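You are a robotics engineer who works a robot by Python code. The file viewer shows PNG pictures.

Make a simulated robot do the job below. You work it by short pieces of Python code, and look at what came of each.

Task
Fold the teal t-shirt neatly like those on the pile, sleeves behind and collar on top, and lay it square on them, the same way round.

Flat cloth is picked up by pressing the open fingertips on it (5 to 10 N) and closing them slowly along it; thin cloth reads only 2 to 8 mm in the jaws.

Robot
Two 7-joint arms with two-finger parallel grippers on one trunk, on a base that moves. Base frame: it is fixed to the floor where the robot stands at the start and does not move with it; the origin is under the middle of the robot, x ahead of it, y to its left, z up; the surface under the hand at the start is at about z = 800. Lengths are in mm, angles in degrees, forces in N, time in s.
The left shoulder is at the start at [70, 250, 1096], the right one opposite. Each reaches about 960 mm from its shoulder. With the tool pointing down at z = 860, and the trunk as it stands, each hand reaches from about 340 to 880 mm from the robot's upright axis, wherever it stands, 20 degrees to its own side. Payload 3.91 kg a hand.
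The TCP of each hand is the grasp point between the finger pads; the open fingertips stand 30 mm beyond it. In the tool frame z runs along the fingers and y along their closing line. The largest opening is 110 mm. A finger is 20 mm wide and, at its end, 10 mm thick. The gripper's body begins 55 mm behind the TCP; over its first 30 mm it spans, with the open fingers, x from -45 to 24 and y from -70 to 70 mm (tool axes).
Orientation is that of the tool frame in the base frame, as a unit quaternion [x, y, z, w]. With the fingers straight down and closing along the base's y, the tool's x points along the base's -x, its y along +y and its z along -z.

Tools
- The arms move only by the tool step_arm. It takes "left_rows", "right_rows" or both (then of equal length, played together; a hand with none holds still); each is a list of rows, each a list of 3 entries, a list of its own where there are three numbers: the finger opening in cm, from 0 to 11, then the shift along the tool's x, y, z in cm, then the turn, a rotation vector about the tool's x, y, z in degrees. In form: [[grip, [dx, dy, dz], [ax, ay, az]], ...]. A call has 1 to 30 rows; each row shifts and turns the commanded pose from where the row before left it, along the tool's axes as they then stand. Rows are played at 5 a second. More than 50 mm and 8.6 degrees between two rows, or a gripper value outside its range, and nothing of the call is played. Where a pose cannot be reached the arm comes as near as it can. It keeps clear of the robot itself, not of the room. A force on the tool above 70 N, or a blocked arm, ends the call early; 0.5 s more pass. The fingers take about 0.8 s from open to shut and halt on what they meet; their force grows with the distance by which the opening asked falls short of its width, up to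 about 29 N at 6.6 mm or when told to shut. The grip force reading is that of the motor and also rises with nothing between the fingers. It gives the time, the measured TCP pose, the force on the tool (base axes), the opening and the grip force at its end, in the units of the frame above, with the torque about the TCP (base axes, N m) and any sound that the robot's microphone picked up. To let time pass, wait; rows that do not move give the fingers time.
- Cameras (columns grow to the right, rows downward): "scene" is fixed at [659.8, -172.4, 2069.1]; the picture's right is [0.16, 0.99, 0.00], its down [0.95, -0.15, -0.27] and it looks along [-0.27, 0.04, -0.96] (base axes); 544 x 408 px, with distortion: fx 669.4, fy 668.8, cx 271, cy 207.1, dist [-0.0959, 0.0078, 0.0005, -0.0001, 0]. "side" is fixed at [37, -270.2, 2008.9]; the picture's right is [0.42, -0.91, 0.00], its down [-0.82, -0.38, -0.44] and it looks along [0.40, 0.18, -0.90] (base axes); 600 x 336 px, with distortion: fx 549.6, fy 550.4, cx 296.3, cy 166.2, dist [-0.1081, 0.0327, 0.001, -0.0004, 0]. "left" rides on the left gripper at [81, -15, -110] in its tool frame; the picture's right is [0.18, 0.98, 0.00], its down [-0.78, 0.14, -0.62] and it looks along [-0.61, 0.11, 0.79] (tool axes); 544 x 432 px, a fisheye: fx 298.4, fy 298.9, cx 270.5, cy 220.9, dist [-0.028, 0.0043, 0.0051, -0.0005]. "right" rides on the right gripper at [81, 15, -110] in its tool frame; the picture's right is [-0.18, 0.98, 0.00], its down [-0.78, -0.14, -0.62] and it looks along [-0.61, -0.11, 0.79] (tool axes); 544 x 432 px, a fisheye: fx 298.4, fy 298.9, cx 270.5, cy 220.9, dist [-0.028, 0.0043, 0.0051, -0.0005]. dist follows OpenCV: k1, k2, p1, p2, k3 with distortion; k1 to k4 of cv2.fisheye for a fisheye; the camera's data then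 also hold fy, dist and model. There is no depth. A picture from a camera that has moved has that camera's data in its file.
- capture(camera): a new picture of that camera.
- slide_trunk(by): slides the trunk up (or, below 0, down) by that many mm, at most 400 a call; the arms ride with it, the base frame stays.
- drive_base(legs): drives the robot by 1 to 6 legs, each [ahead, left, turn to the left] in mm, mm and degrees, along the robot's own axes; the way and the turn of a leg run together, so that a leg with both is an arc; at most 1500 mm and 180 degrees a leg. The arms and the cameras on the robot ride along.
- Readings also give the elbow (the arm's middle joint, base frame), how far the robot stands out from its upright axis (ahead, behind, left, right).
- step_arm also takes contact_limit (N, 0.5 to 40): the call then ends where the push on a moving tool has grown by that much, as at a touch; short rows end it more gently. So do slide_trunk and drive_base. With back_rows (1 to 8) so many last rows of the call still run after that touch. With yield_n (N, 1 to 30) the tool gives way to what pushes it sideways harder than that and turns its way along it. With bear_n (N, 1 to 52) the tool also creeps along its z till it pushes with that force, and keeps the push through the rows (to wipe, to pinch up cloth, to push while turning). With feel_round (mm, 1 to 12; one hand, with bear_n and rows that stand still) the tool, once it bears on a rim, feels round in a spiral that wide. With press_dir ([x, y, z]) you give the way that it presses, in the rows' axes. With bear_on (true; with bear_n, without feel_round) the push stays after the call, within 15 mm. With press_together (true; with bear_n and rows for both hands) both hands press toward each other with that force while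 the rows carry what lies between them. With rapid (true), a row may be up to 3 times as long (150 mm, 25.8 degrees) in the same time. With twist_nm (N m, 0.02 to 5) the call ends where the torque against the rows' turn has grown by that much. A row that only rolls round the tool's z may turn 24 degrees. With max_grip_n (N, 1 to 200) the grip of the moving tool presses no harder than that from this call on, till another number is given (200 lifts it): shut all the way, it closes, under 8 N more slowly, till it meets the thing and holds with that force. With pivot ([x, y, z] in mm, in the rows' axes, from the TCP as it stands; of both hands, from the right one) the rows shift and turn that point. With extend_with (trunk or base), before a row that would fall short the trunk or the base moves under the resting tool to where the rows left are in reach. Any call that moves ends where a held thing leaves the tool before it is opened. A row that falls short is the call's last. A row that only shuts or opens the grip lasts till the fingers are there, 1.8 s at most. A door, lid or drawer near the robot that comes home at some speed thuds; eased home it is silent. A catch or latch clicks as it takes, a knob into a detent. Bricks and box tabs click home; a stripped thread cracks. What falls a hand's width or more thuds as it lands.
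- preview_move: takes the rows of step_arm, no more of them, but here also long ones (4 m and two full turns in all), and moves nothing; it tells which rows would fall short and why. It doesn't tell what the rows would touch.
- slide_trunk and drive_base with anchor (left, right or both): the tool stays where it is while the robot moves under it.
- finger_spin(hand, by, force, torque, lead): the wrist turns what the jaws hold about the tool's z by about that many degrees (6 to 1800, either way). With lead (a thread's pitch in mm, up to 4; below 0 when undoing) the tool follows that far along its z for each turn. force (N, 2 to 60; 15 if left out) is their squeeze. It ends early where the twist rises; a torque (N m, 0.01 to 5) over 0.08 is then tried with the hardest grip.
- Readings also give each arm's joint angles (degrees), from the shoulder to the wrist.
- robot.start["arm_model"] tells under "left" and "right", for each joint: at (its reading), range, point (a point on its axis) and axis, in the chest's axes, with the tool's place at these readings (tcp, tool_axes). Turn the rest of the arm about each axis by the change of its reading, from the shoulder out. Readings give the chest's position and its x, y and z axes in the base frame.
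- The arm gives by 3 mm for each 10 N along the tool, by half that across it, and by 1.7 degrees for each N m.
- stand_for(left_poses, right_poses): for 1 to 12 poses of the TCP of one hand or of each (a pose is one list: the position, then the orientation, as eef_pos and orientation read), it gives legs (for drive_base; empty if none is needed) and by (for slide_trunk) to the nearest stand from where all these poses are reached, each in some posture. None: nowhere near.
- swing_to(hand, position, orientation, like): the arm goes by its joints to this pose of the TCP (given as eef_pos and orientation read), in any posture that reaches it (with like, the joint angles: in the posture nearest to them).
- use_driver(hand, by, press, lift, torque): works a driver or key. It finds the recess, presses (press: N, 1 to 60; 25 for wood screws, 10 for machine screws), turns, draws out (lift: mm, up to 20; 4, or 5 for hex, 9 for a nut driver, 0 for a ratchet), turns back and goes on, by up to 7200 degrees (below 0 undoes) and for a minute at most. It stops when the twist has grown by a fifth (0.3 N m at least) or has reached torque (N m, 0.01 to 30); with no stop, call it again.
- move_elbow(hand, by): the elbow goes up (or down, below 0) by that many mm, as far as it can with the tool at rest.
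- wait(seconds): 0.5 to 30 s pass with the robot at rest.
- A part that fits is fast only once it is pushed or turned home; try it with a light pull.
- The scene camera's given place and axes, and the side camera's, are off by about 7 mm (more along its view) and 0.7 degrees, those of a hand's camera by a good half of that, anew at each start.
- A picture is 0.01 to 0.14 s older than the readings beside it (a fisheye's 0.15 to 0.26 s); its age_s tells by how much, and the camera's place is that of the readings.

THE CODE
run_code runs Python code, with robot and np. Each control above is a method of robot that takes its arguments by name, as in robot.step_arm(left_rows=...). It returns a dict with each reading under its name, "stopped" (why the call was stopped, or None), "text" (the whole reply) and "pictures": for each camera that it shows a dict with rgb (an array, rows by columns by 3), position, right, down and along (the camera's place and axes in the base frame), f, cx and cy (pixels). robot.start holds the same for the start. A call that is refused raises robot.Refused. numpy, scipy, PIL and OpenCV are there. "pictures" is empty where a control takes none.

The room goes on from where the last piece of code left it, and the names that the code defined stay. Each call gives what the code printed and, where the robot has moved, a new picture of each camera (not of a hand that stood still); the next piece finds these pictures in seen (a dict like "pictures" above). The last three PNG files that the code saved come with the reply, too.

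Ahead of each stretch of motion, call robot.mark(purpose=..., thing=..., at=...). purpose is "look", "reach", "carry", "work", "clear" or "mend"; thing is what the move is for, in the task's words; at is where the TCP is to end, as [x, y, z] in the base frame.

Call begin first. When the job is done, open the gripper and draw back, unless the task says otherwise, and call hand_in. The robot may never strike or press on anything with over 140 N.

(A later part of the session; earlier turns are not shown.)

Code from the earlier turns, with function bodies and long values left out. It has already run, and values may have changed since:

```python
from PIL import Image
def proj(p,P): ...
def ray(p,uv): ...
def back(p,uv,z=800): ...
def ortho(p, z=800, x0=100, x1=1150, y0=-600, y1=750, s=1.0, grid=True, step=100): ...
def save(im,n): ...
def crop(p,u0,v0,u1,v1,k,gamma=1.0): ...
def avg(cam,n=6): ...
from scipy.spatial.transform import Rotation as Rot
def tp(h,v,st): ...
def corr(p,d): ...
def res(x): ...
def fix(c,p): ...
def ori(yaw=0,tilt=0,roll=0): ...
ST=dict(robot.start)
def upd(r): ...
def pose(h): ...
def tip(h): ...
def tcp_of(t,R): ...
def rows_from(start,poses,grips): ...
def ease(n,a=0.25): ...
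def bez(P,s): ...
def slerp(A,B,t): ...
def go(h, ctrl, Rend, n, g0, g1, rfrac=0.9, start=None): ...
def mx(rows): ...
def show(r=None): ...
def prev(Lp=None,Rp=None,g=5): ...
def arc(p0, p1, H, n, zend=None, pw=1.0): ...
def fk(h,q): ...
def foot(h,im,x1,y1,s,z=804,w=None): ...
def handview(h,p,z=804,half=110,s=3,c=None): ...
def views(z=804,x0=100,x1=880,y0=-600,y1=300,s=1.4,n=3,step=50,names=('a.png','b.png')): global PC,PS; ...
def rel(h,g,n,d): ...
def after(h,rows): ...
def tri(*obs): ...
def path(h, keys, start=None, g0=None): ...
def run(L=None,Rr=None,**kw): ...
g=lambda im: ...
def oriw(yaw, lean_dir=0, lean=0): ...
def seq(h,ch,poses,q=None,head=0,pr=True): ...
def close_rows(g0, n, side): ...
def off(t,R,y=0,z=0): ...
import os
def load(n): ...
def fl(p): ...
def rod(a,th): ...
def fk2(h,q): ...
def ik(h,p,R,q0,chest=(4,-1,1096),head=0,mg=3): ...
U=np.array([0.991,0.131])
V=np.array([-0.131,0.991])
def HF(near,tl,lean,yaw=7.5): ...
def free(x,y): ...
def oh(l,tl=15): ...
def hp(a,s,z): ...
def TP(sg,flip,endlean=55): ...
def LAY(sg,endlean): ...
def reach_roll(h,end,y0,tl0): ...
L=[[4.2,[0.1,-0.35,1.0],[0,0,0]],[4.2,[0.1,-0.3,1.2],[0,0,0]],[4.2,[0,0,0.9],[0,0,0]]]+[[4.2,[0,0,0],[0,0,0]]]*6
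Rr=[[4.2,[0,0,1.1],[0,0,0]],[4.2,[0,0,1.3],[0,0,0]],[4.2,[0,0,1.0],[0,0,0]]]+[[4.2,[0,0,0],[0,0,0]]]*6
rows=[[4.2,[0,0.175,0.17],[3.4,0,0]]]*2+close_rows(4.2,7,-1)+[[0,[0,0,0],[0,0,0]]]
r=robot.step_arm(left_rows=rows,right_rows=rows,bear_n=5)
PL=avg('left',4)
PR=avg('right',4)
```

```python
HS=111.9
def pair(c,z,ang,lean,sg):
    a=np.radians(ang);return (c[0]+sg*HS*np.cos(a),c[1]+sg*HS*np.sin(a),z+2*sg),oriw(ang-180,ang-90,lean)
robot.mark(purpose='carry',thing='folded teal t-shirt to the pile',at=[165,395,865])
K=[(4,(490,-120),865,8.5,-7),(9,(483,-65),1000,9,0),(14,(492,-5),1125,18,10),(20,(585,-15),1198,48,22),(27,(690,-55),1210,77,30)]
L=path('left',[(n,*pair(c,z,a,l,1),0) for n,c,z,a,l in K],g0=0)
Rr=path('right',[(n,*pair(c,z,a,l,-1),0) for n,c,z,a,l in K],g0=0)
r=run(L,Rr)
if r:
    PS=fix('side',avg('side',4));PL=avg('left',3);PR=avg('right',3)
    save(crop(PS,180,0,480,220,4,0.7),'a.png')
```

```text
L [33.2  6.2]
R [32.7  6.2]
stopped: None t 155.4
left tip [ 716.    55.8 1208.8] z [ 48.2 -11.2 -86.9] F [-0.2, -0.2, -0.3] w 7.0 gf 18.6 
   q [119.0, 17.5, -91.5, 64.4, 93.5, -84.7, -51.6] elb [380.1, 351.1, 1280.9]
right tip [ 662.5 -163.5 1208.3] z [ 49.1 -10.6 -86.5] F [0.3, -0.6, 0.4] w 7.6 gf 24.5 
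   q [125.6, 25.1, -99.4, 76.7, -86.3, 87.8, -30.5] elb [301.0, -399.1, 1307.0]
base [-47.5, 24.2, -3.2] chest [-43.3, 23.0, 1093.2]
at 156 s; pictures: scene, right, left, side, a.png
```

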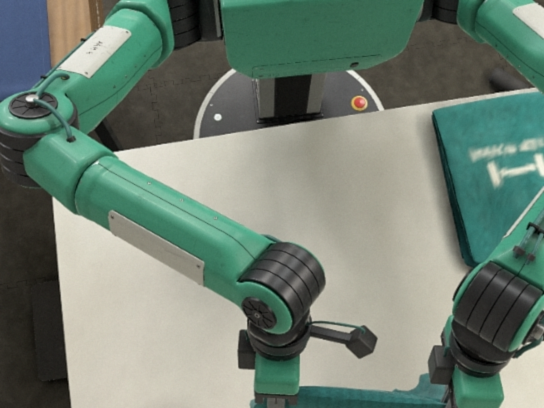

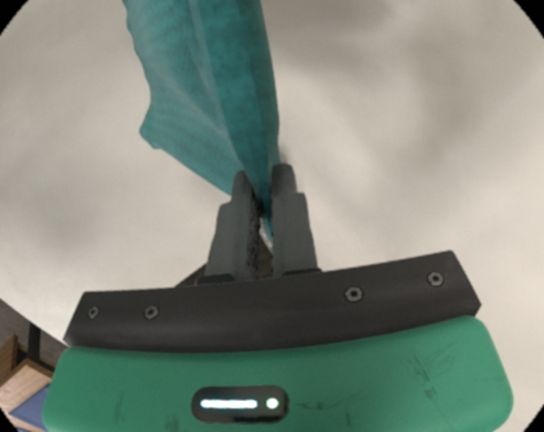

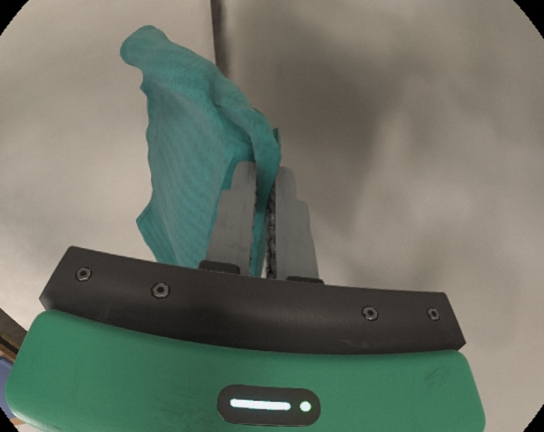

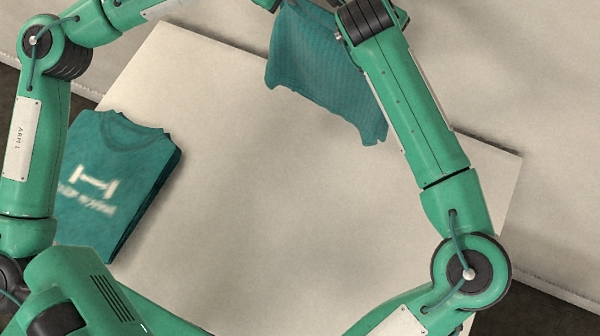

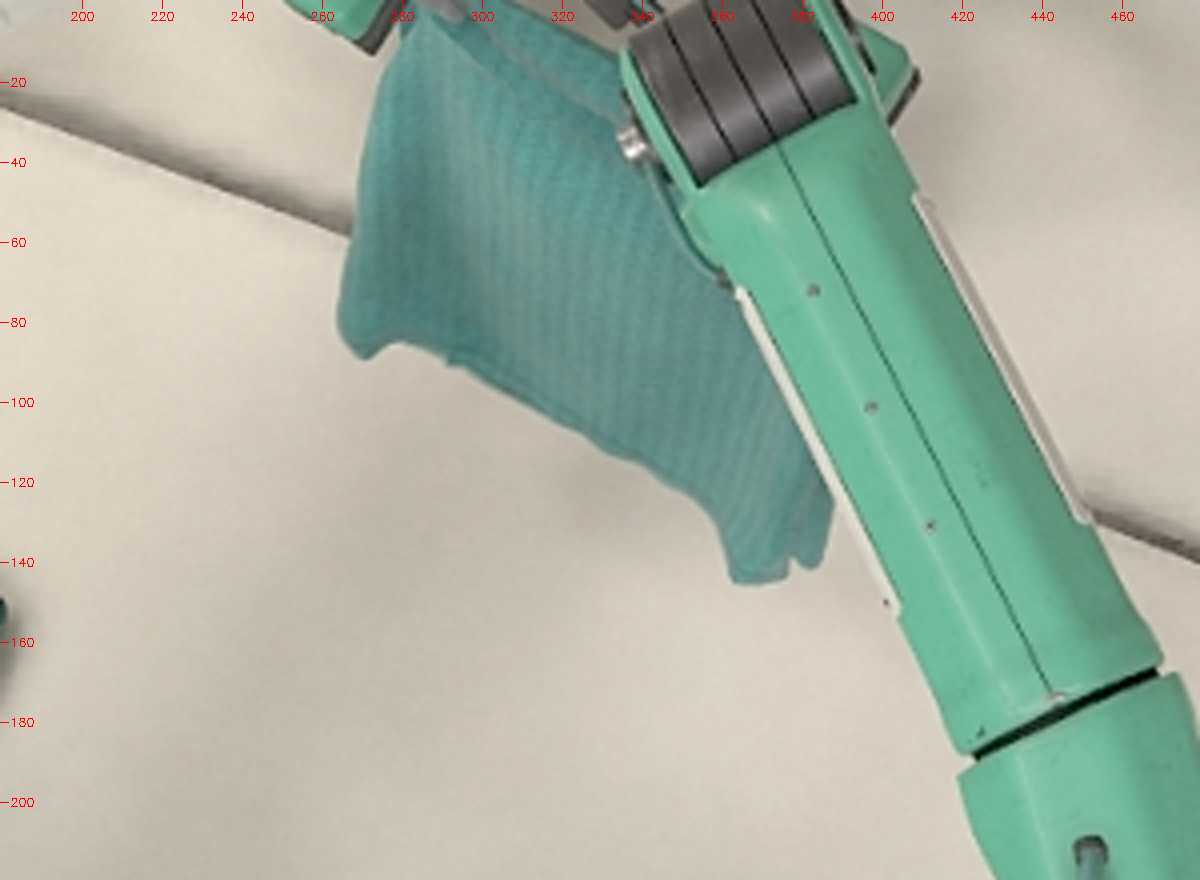

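```python
PILE_S=PS;PILE_C=fix('scene',avg('scene',4))
print('hem left',tri((PS,(270,88)),(PL,(124,52))))
print('hem right',tri((PS,(364,144)),(PR,(141,131))),tri((PS,(364,144)),(PL,(138,222))))
print('hem right2',tri((PS,(383,141)),(PR,(156,148))))
save(np.hstack([crop(PL,100,10,320,290,3,0.7),crop(PR,100,0,320,280,3,0.7)]),'a.png')
save(g(ortho(PS,834,120,560,200,580,2,step=20)),'b.png')
```

```text
hem left (array([671.5,  98. , 927.9]), 5.2)
hem right (array([ 617.7, -162.7,  944.4]), 2.7) (array([ 620.9, -162.4,  935.6]), 3.4)
hem right2 (array([ 625.5, -194.4,  966. ]), 9.6)
at 156 s; pictures: a.png, b.png
```

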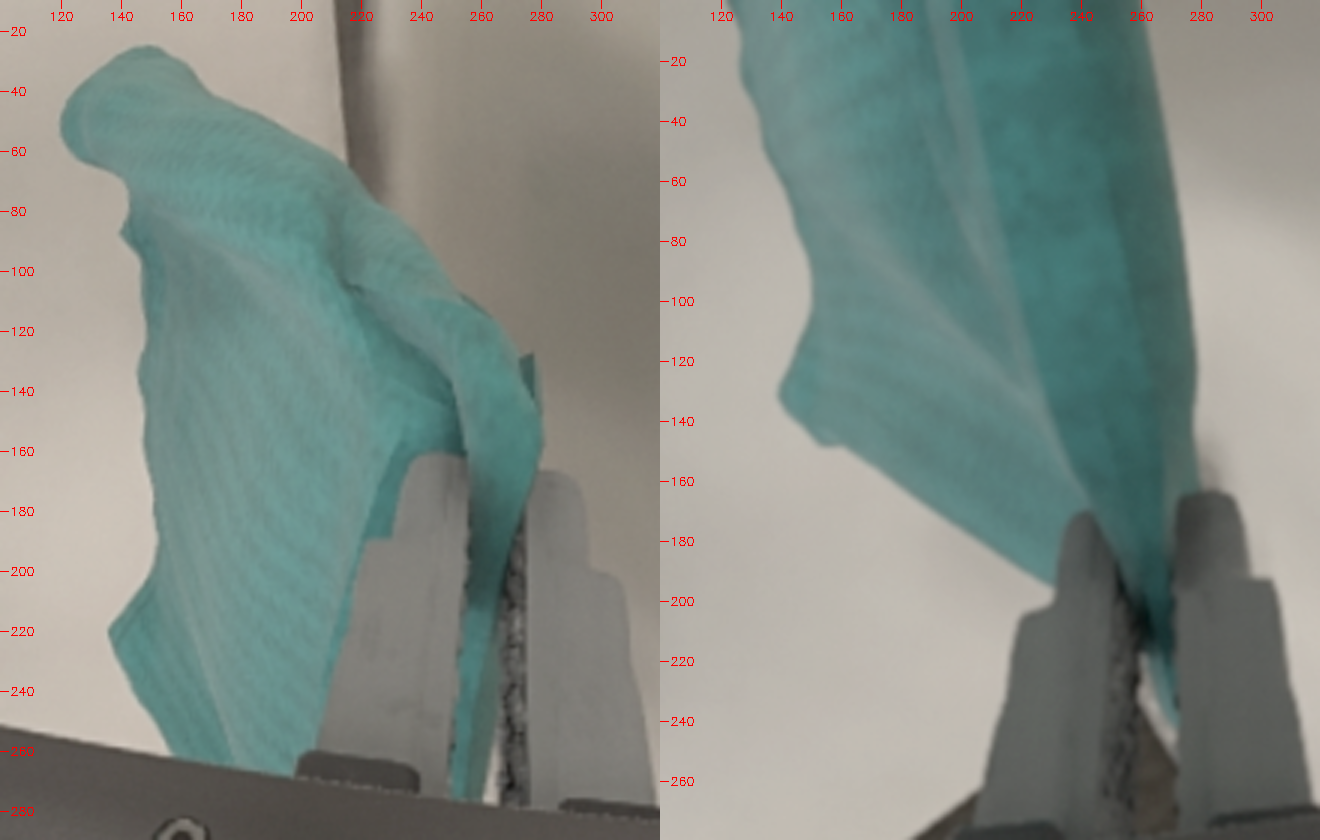

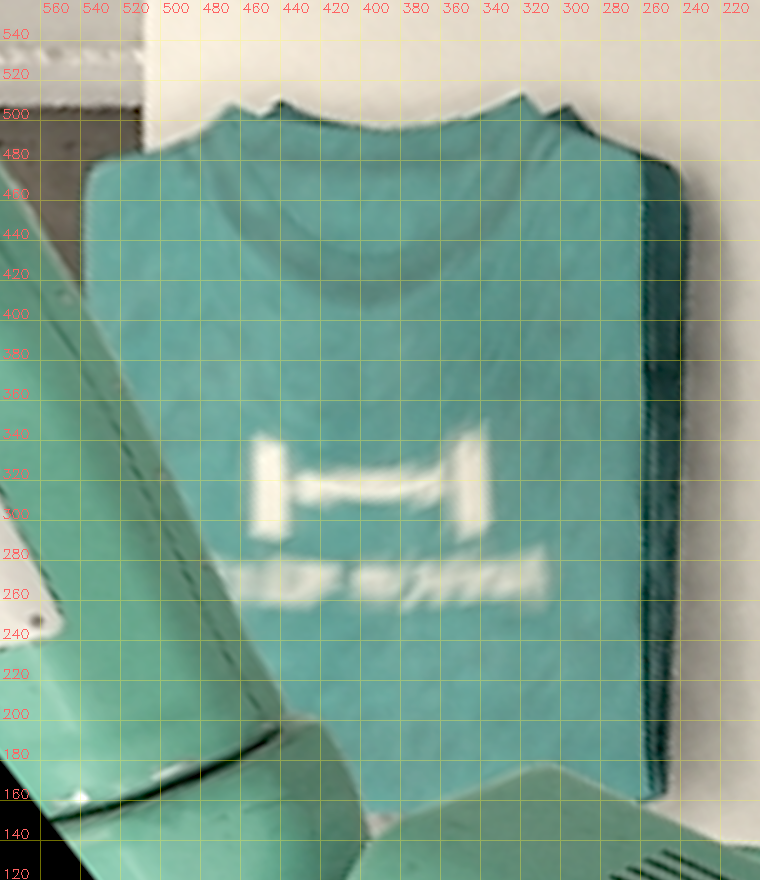

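```python
print(proj(PS,[(707,20,870),(673,-130,870),(660,25,875),(630,-125,875)]))
r=robot.drive_base(legs=[[-234,293,14.2]]);show(r)
PS=fix('side',avg('side',4));PC=fix('scene',avg('scene',4));PL=avg('left',3);PR=avg('right',3)
save(crop(PC,380,100,544,330,5,0.7),'a.png');save(crop(PS,0,0,240,280,4,0.7),'b.png')
```

```text
[[303.8 102. ]
 [355.2 135.3]
 [293.9 115.1]
 [346.6 148. ]]
stopped: None t 159.1
left tip [ 434.5  516.5 1209.2] z [ 49.6   0.9 -86.8] F [0.2, -0.2, -0.3] w 7.0 gf 19.1 
   q [119.0, 17.5, -91.5, 64.5, 93.4, -84.7, -51.6] elb [38.1, 721.1, 1281.0]
right tip [ 436.6  290.5 1208.4] z [ 50.4   1.4 -86.4] F [0.2, -0.5, 0.3] w 7.6 gf 24.6 
   q [125.6, 25.1, -99.4, 76.7, -86.3, 87.8, -30.5] elb [143.1, -26.0, 1306.8]
base [-295.9, 298.6, 10.8] chest [-293.6, 300.4, 1093.3]
at 162 s; pictures: scene, right, left, side, a.png, b.png
```

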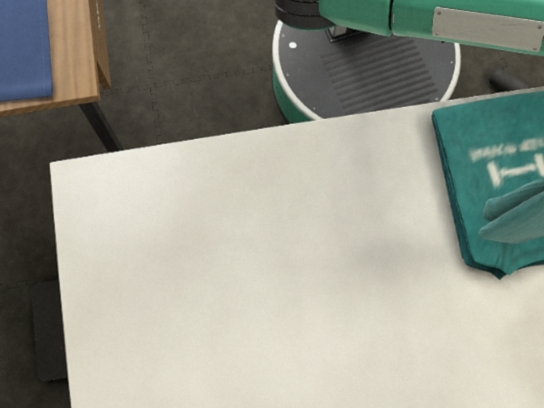

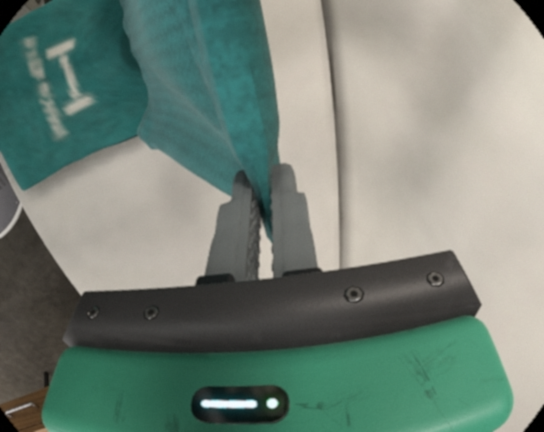

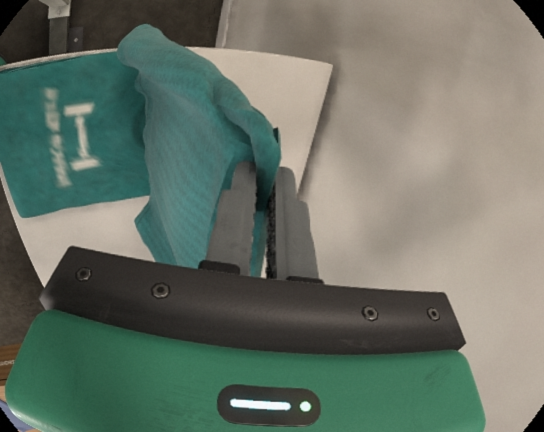

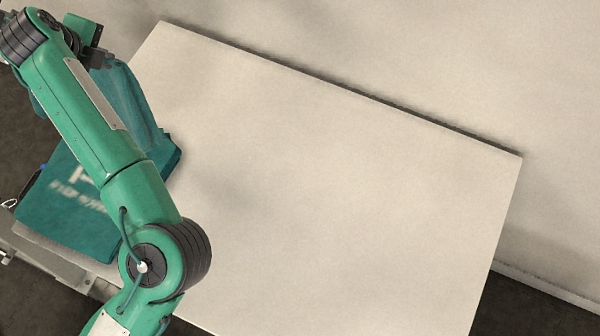

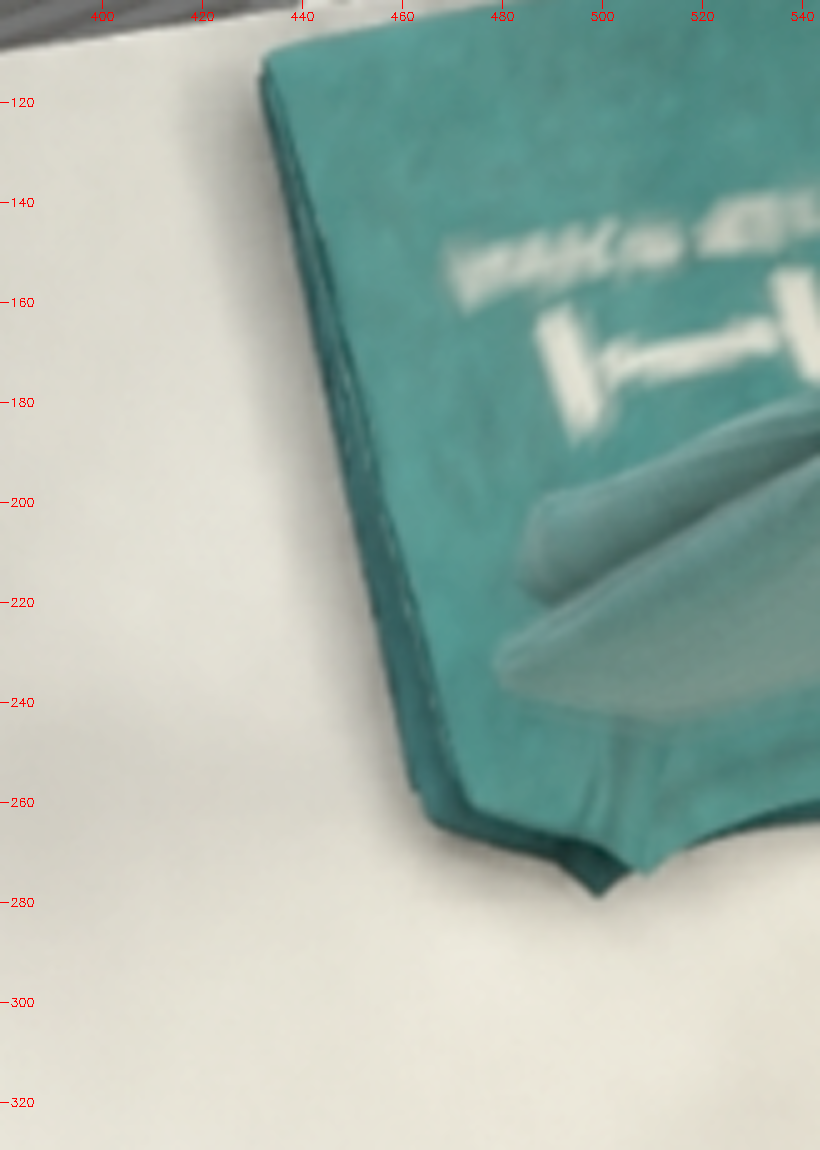

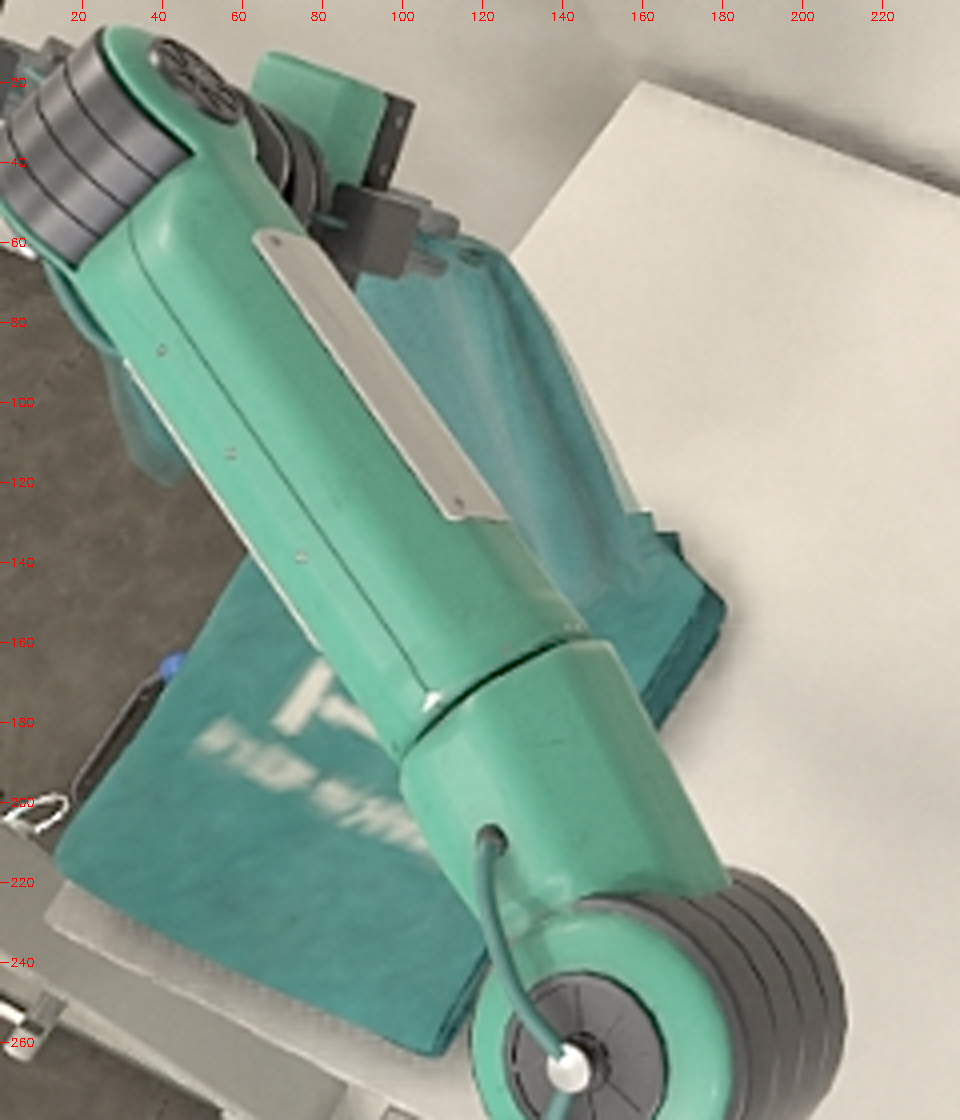

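```python
r=robot.wait(seconds=2);upd(r)
PS=fix('side',avg('side',3));PC=fix('scene',avg('scene',3));PL=avg('left',2);PR=avg('right',2)
save(crop(PC,440,140,544,290,7,0.7),'a.png');save(crop(PS,80,40,200,180,7,0.7),'b.png')
save(np.hstack([crop(PL,0,0,300,290,2.3,0.7),crop(PR,0,0,300,290,2.3,0.7)]),'c.png')
```

```text
at 164 s; pictures: scene, side, a.png, b.png, c.png
```

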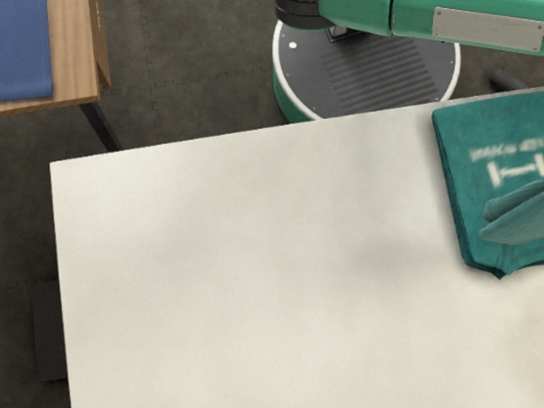

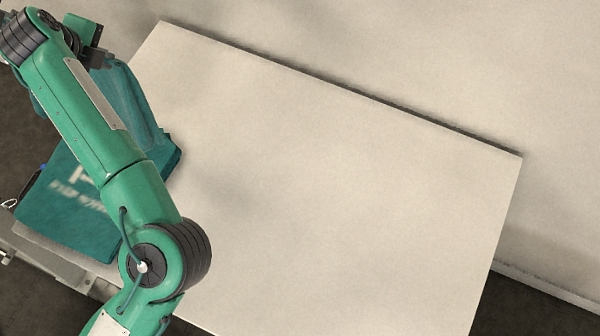

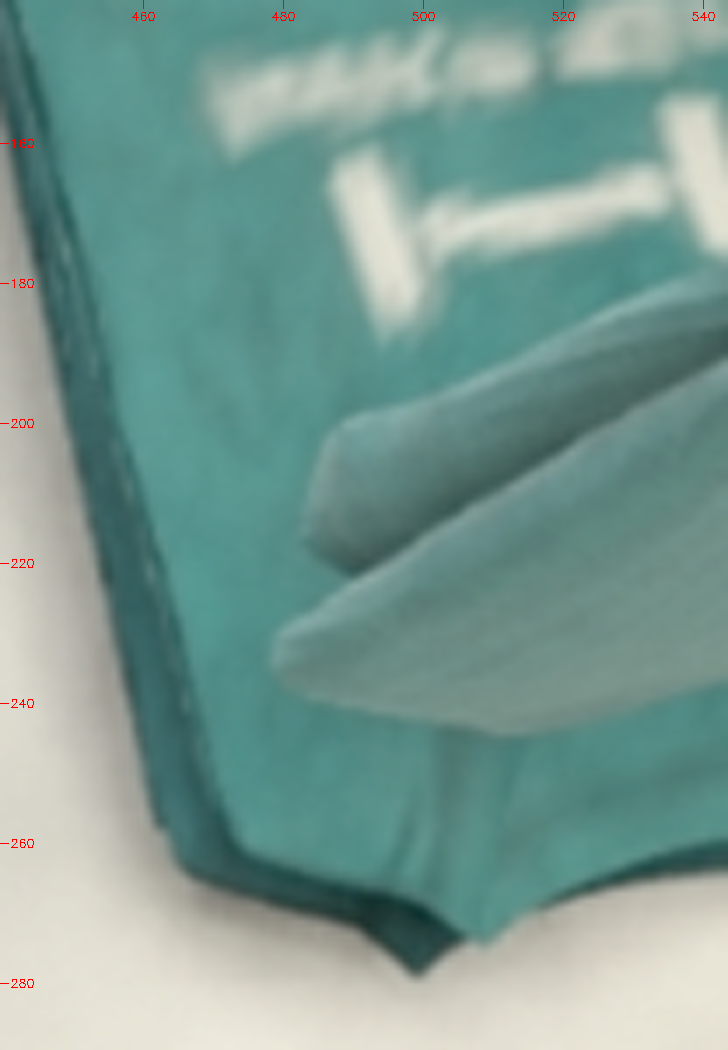

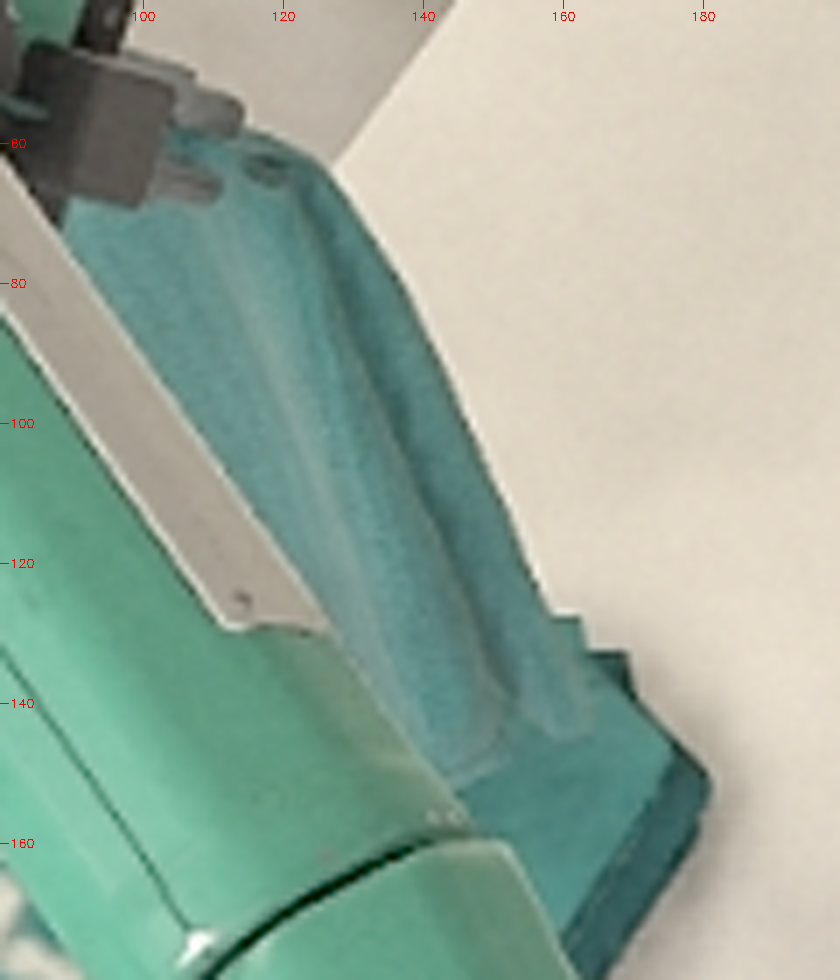

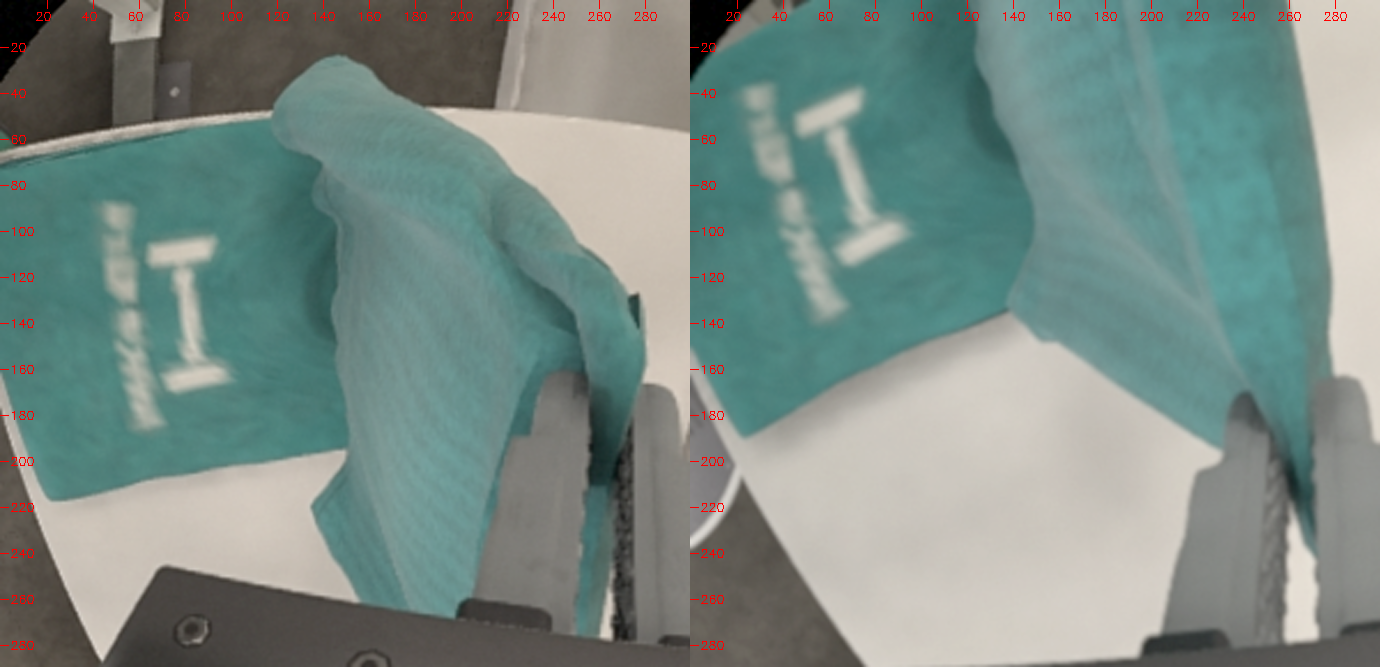

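```python
print('shoulder corner',tri((PC,(479,234)),(PS,(163,144))))
print('hem corner',tri((PC,(487,201)),(PS,(145,151))),tri((PC,(487,201)),(PR,(138,131))),tri((PC,(483,215)),(PR,(153,147))))
print('collar?',[back(PC,[(514,244)],z)[0] for z in(860,880,900,920)])
print('hem left',tri((PL,(120,52)),(load([f[:-5] for f in sorted(os.listdir('pics')) if f.endswith('_side.json')][-1]),(40,120))))
save(np.hstack([g(ortho(p,834,120,560,200,580,1.8,step=20)) for p in(PL,PR)]),'a.png')
```

```text
shoulder corner (array([445.5, 255.3, 911.3]), 0.7)
hem corner (array([398.2, 266.2, 953. ]), 2.3) (array([389.4, 279.5, 923.9]), 1.4) (array([409. , 256.8, 939.1]), 9.9)
collar? [array([466.4, 334.8, 860. ]), array([469.6, 326.5, 880. ]), array([472.8, 318.2, 900. ]), array([476. , 309.9, 920. ])]
hem left (array([375. , 548.2, 926.7]), 2.3)
at 164 s; pictures: a.png
```

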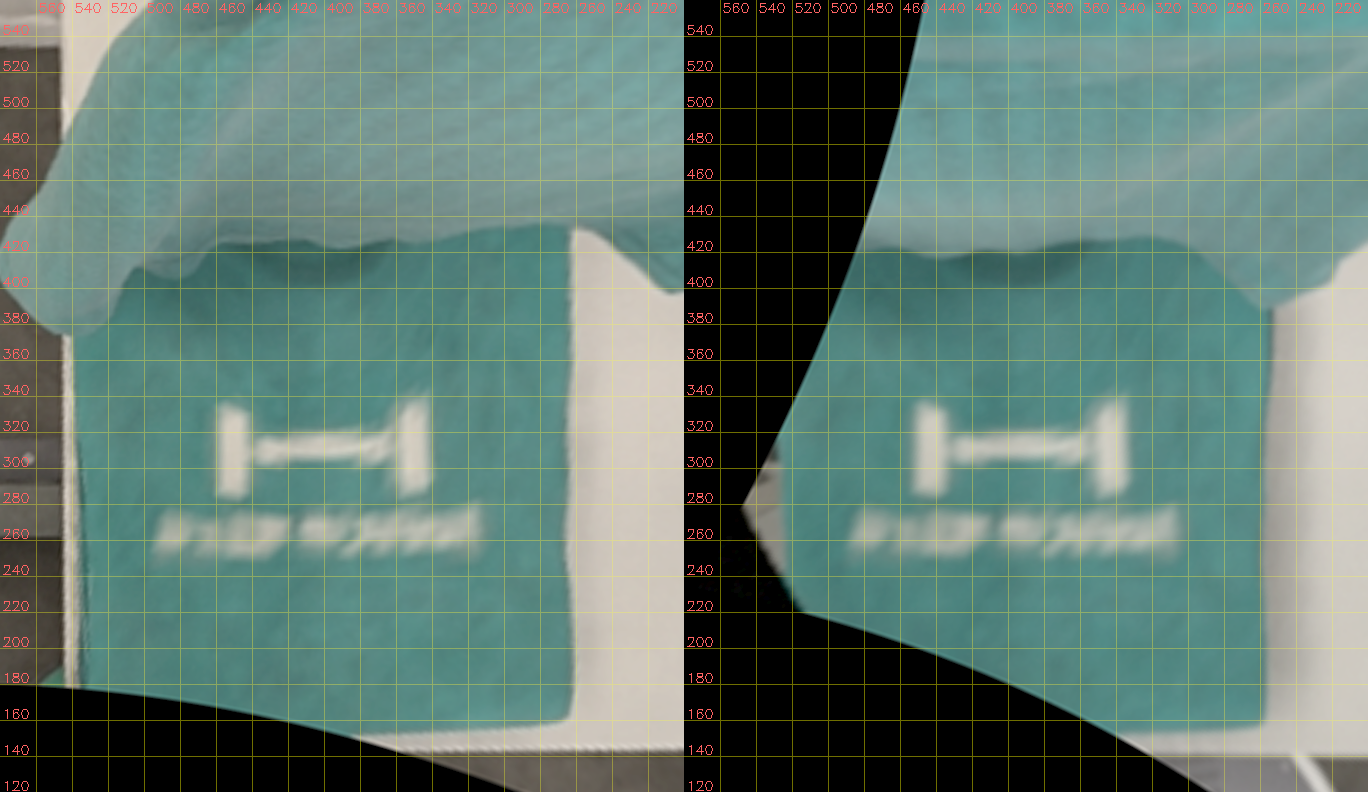

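```python
HS=112.5
def pair(c,z,ang,lean,sg):
    a=np.radians(ang);return (c[0]+sg*HS*np.cos(a),c[1]+sg*HS*np.sin(a),z+1.5*sg),oriw(ang-180,ang-90,lean)
K=[(5,(503,399),1188,91.5,38),(9,(526,398),1128,91.5,42),(11,(505,398),1108,91.5,43),(14,(445,397),1096,91.5,45),(19,(362,396),1033,91.5,49),(24,(278,394),948,91.5,55),(30,(206,393),880,91.5,62)]
L=path('left',[(n,*pair(c,z,a,l,1),0) for n,c,z,a,l in K],g0=0)
Rr=path('right',[(n,*pair(c,z,a,l,-1),0) for n,c,z,a,l in K],g0=0)
r=run(L,Rr)
def pileviews(z=850):
    global PS,PC,PL,PR
    PS=fix('side',avg('side',4));PC=fix('scene',avg('scene',4));PL=avg('left',3);PR=avg('right',3)
    save(np.hstack([g(ortho(p,z,100,600,200,590,1.7,step=50)) for p in(PS,PC)]),'a.png')
    save(np.hstack([crop(PS,0,80,210,290,3.6,0.7),crop(PC,400,80,544,290,3.6,0.7)]),'b.png')
if r: pileviews()
```

```text
L [26.   2.2]
R [26.   2.1]
stopped: stopped in row 12 (left hand): the arm was blocked (forearm on something outside); the commanded pose is now the measured one t 166.5
left tip [ 511.   489.5 1124.1] z [ 68.1   1.7 -73.2] F [0.2, 0.4, -0.4] w 7.0 gf 18.5 
   q [110.2, 16.4, -95.7, 66.3, 78.9, -65.5, -45.8] elb [67.0, 716.0, 1226.9]
right tip [ 516.8  276.9 1115. ] z [ 67.6   1.8 -73.7] F [0.5, -1.4, 1.1] w 7.3 gf 24.8 
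   q [116.7, 25.8, -104.9, 78.6, -104.0, 71.9, -25.1] elb [170.8, -28.0, 1254.9]
base [-298.7, 297.4, 10.4] chest [-298.2, 287.5, 1093.4]
at 168 s; hardest press of base, trunk or arm so far: 68 N; pictures: scene, right, left, side, a.png, b.png
```

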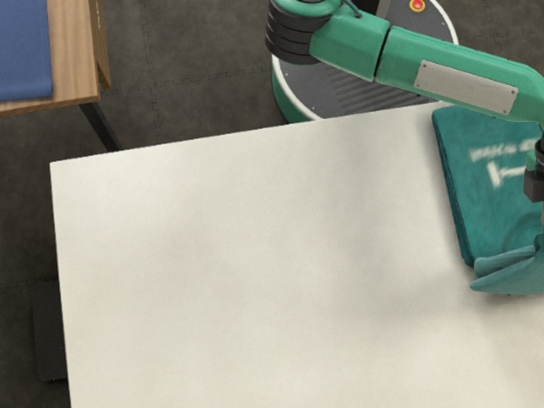

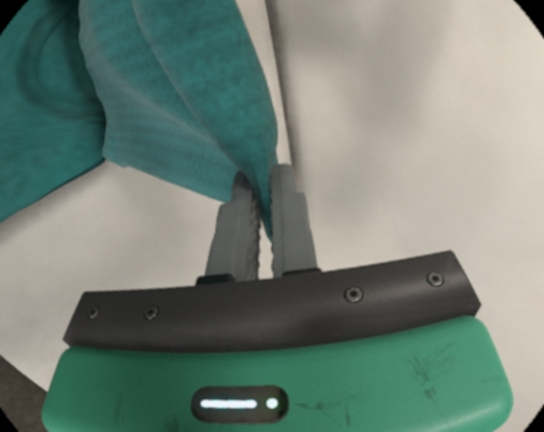

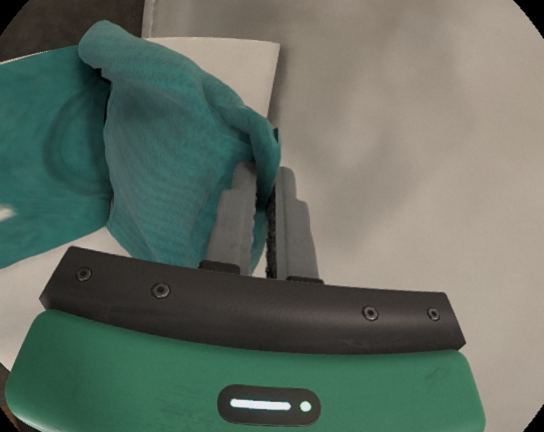

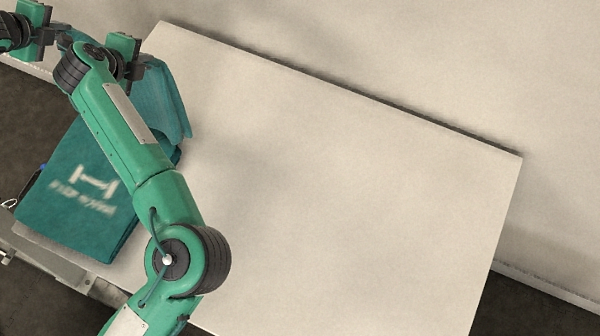

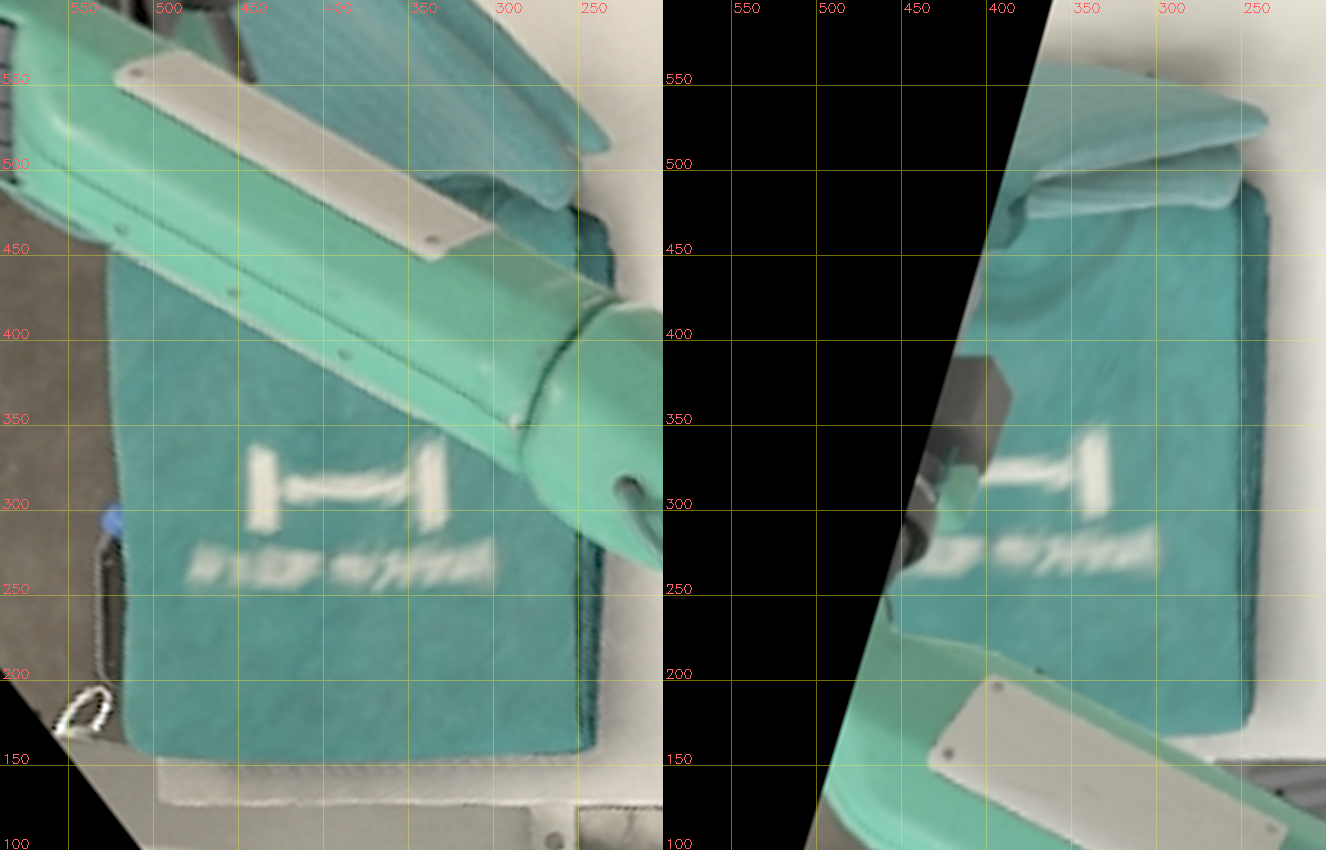

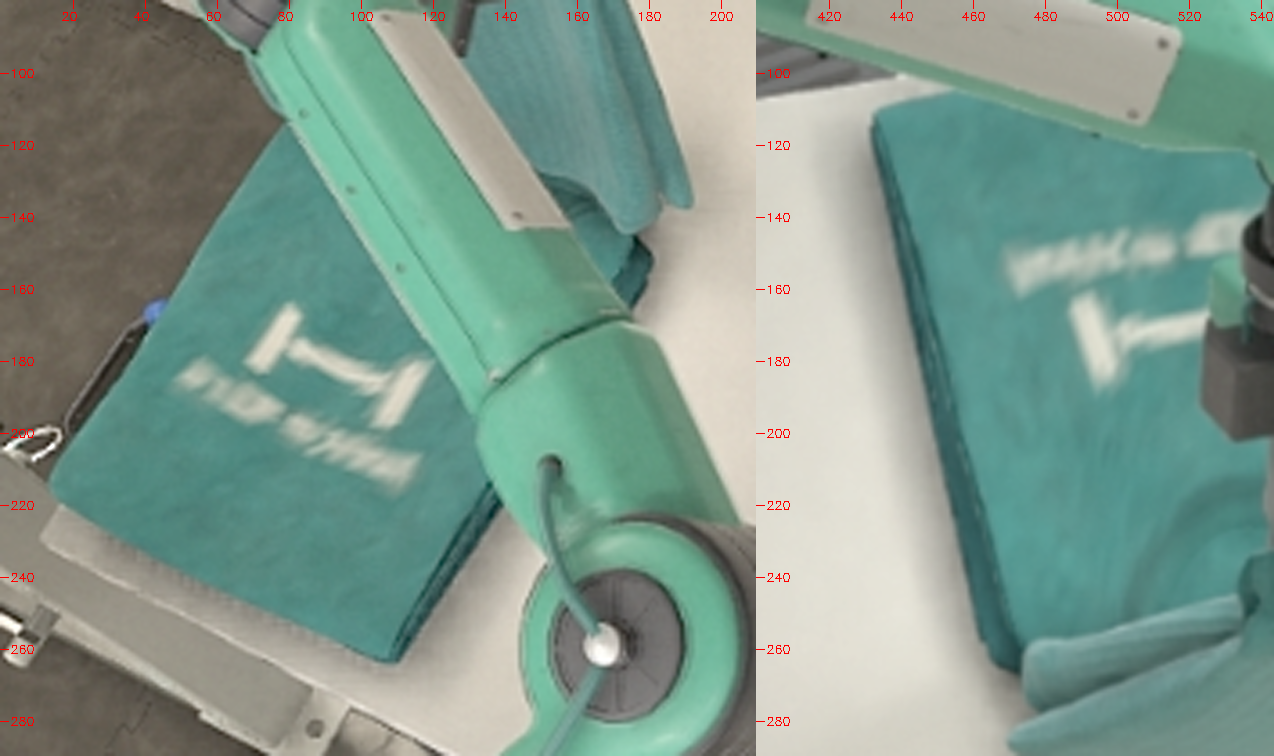

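```python
print(r['text'][-900:])
QHIT=np.array(ST['left_joint angles']);CHIT=np.array(ST['chest position'])
robot.mark(purpose='mend',thing='left elbow away from what it touched',at=list(map(float,ST['left_eef_pos'])))
r=robot.move_elbow(hand='left',by=110);show(r);print(r['text'][-400:])
```

```text
]
right_orientation: [0.653, 0.665, 0.261, 0.252]
right_ft_force: [0.5, -1.4, 1.1]
right_ft_torque: [0.15, 0.24, 0.12]
right_gripper_width: 7.3
right_grasp_force: 24.8
right_joint angles: [116.7, 25.8, -104.9, 78.6, -104.0, 71.9, -25.1]
right_elbow: [170.8, -28.0, 1254.9]
left joints allow a turn about the tool's z of: [120.0, -220.0]
right joints allow a turn about the tool's z of: [200.0, -140.0]
the left forearm leant on something, up to 72 N
trunk travel left (down, up): [-529.0, 411.0]
robot x, y, heading: [-298.7, 297.4, 10.4]
stands out: [840.0, 290.0, 410.0, 500.0]
chest position: [-298.2, 287.5, 1093.4]
chest axes: [[0.983, 0.1838, 0.0017], [-0.1838, 0.9829, 0.01], [0.0002, -0.0102, 0.9999]]
hardest press of base, trunk or arm so far: 68 N
stops so far: 1
stopped in row 12 (left hand): the arm was blocked (forearm on something outside); the commanded pose is now the measured one
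stopped: stopped (left hand): the arm was blocked (forearm on something outside); the commanded pose is now the measured one t 168.6
left tip [ 509.6  487.1 1123.3] z [ 67.9   1.  -73.4] F [0.2, 0.4, -0.3] w 7.0 gf 18.9 
   q [110.5, 15.6, -96.2, 65.8, 79.3, -65.4, -45.5] elb [68.0, 711.0, 1227.9]
right tip [ 515.6  279.3 1116.9] z [ 67.7   1.7 -73.6] F [0.7, -1.3, 0.8] w 7.3 gf 24.1 
   q [116.7, 26.1, -104.8, 78.6, -104.0, 71.8, -25.3] elb [170.0, -29.8, 1254.2]
base [-298.7, 297.5, 10.4] chest [-299.9, 292.4, 1093.3]
11.0]
robot x, y, heading: [-298.7, 297.5, 10.4]
stands out: [840.0, 290.0, 410.0, 500.0]
chest position: [-299.9, 292.4, 1093.3]
chest axes: [[0.9829, 0.1841, 0.0025], [-0.1841, 0.9829, 0.005], [-0.0016, -0.0054, 1.0]]
hardest press of base, trunk or arm so far: 68 N
stops so far: 2
stopped (left hand): the arm was blocked (forearm on something outside); the commanded pose is now the measured one
at 169 s; hardest press of base, trunk or arm so far: 68 N; pictures: scene, left, side
```

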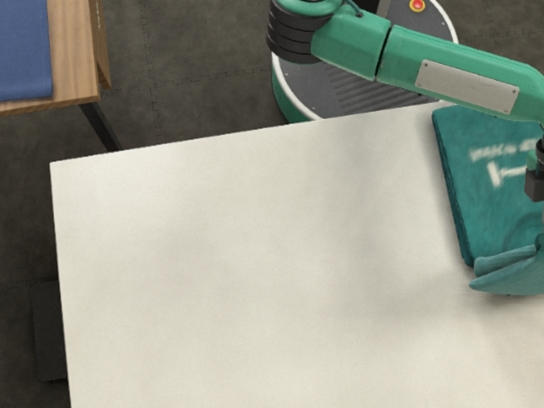

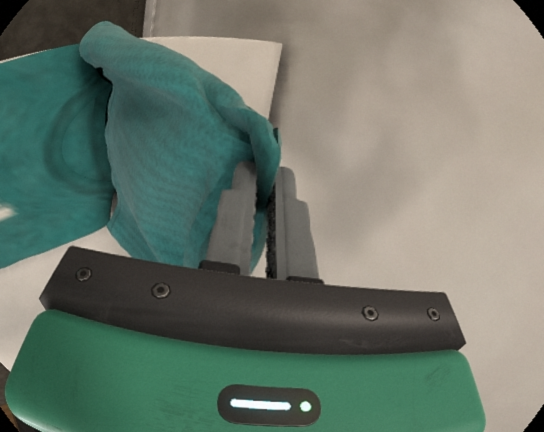

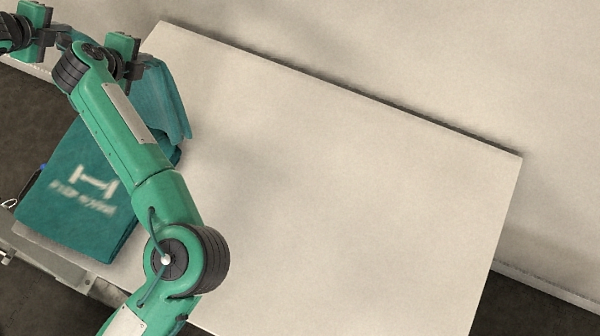

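```python
import os
P={c:avg(c,4) for c in ['scene','side','left','right']}
def up(a,s): return np.array(Image.fromarray(a).resize((int(a.shape[1]*s),int(a.shape[0]*s)),Image.LANCZOS))
save(g(up(P['side']['rgb'],2.5)) if False else up(P['side']['rgb'],2.5),'a.png')
save(up(P['scene']['rgb'],2.2),'b.png')
save(np.hstack([up(P['left']['rgb'],1.5),up(P['right']['rgb'],1.5)]),'c.png')
fs=sorted(os.listdir('pics'));print(len(fs));print([f for f in fs if f.endswith('left.png')])
```

```text
1148
['000_left.png', '001_left.png', '010_left.png', '011_left.png', '012_left.png', '013_left.png', '019_left.png', '021_left.png', '023_left.png', '025_left.png', '027_left.png', '041_left.png', '050_left.png', '071_left.png', '080_left.png', '089_left.png', '109_left.png', '118_left.png', '119_left.png', '120_left.png', '121_left.png', '122_left.png', '123_left.png', '149_left.png', '150_left.png', '151_left.png', '152_left.png', '153_left.png', '154_left.png', '174_left.png', '175_left.png', '176_left.png', '177_left.png', '190_left.png', '193_left.png', '202_left.png', '211_left.png', '212_left.png', '213_left.png', '214_left.png', '215_left.png', '216_left.png', '230_left.png', '239_left.png', '248_left.png', '257_left.png', '259_left.png', '267_left.png', '271_left.png', '278_left.png', '279_left.png', '280_left.png', '281_left.png', '286_left.png', '288_left.png', '296_left.png', '303_left.png', '305_left.png', '314_left.png', '323_left.png', '324_left.png', '325_left.png', '326_left.png', '337_left.png', '340_left.png', '341_left.png', '342_left.png', '343_left.png', '348_left.png', '350_left.png', '358_left.png', '368_left.png', '370_left.png', '379_left.png', '388_left.png', '389_left.png', '390_left.png', '391_left.png', '392_left.png', '393_left.png', '401_left.png', '402_left.png',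 '403_left.png', '404_left.png', '409_left.png', '411_left.png', '413_left.png', '414_left.png', '415_left.png', '416_left.png', '421_left.png', '428_left.png', '429_left.png', '430_left.png', '434_left.png', '448_left.png', '449_left.png', '450_left.png', '454_left.png', '462_left.png', '463_left.png', '466_left.png', '477_left.png', '478_left.png', '479_left.png', '483_left.png', '485_left.png', '494_left.png', '495_left.png', '496_left.png', '497_left.png']
at 169 s; hardest press of base, trunk or arm so far: 68 N; pictures: a.png, b.png, c.png
```

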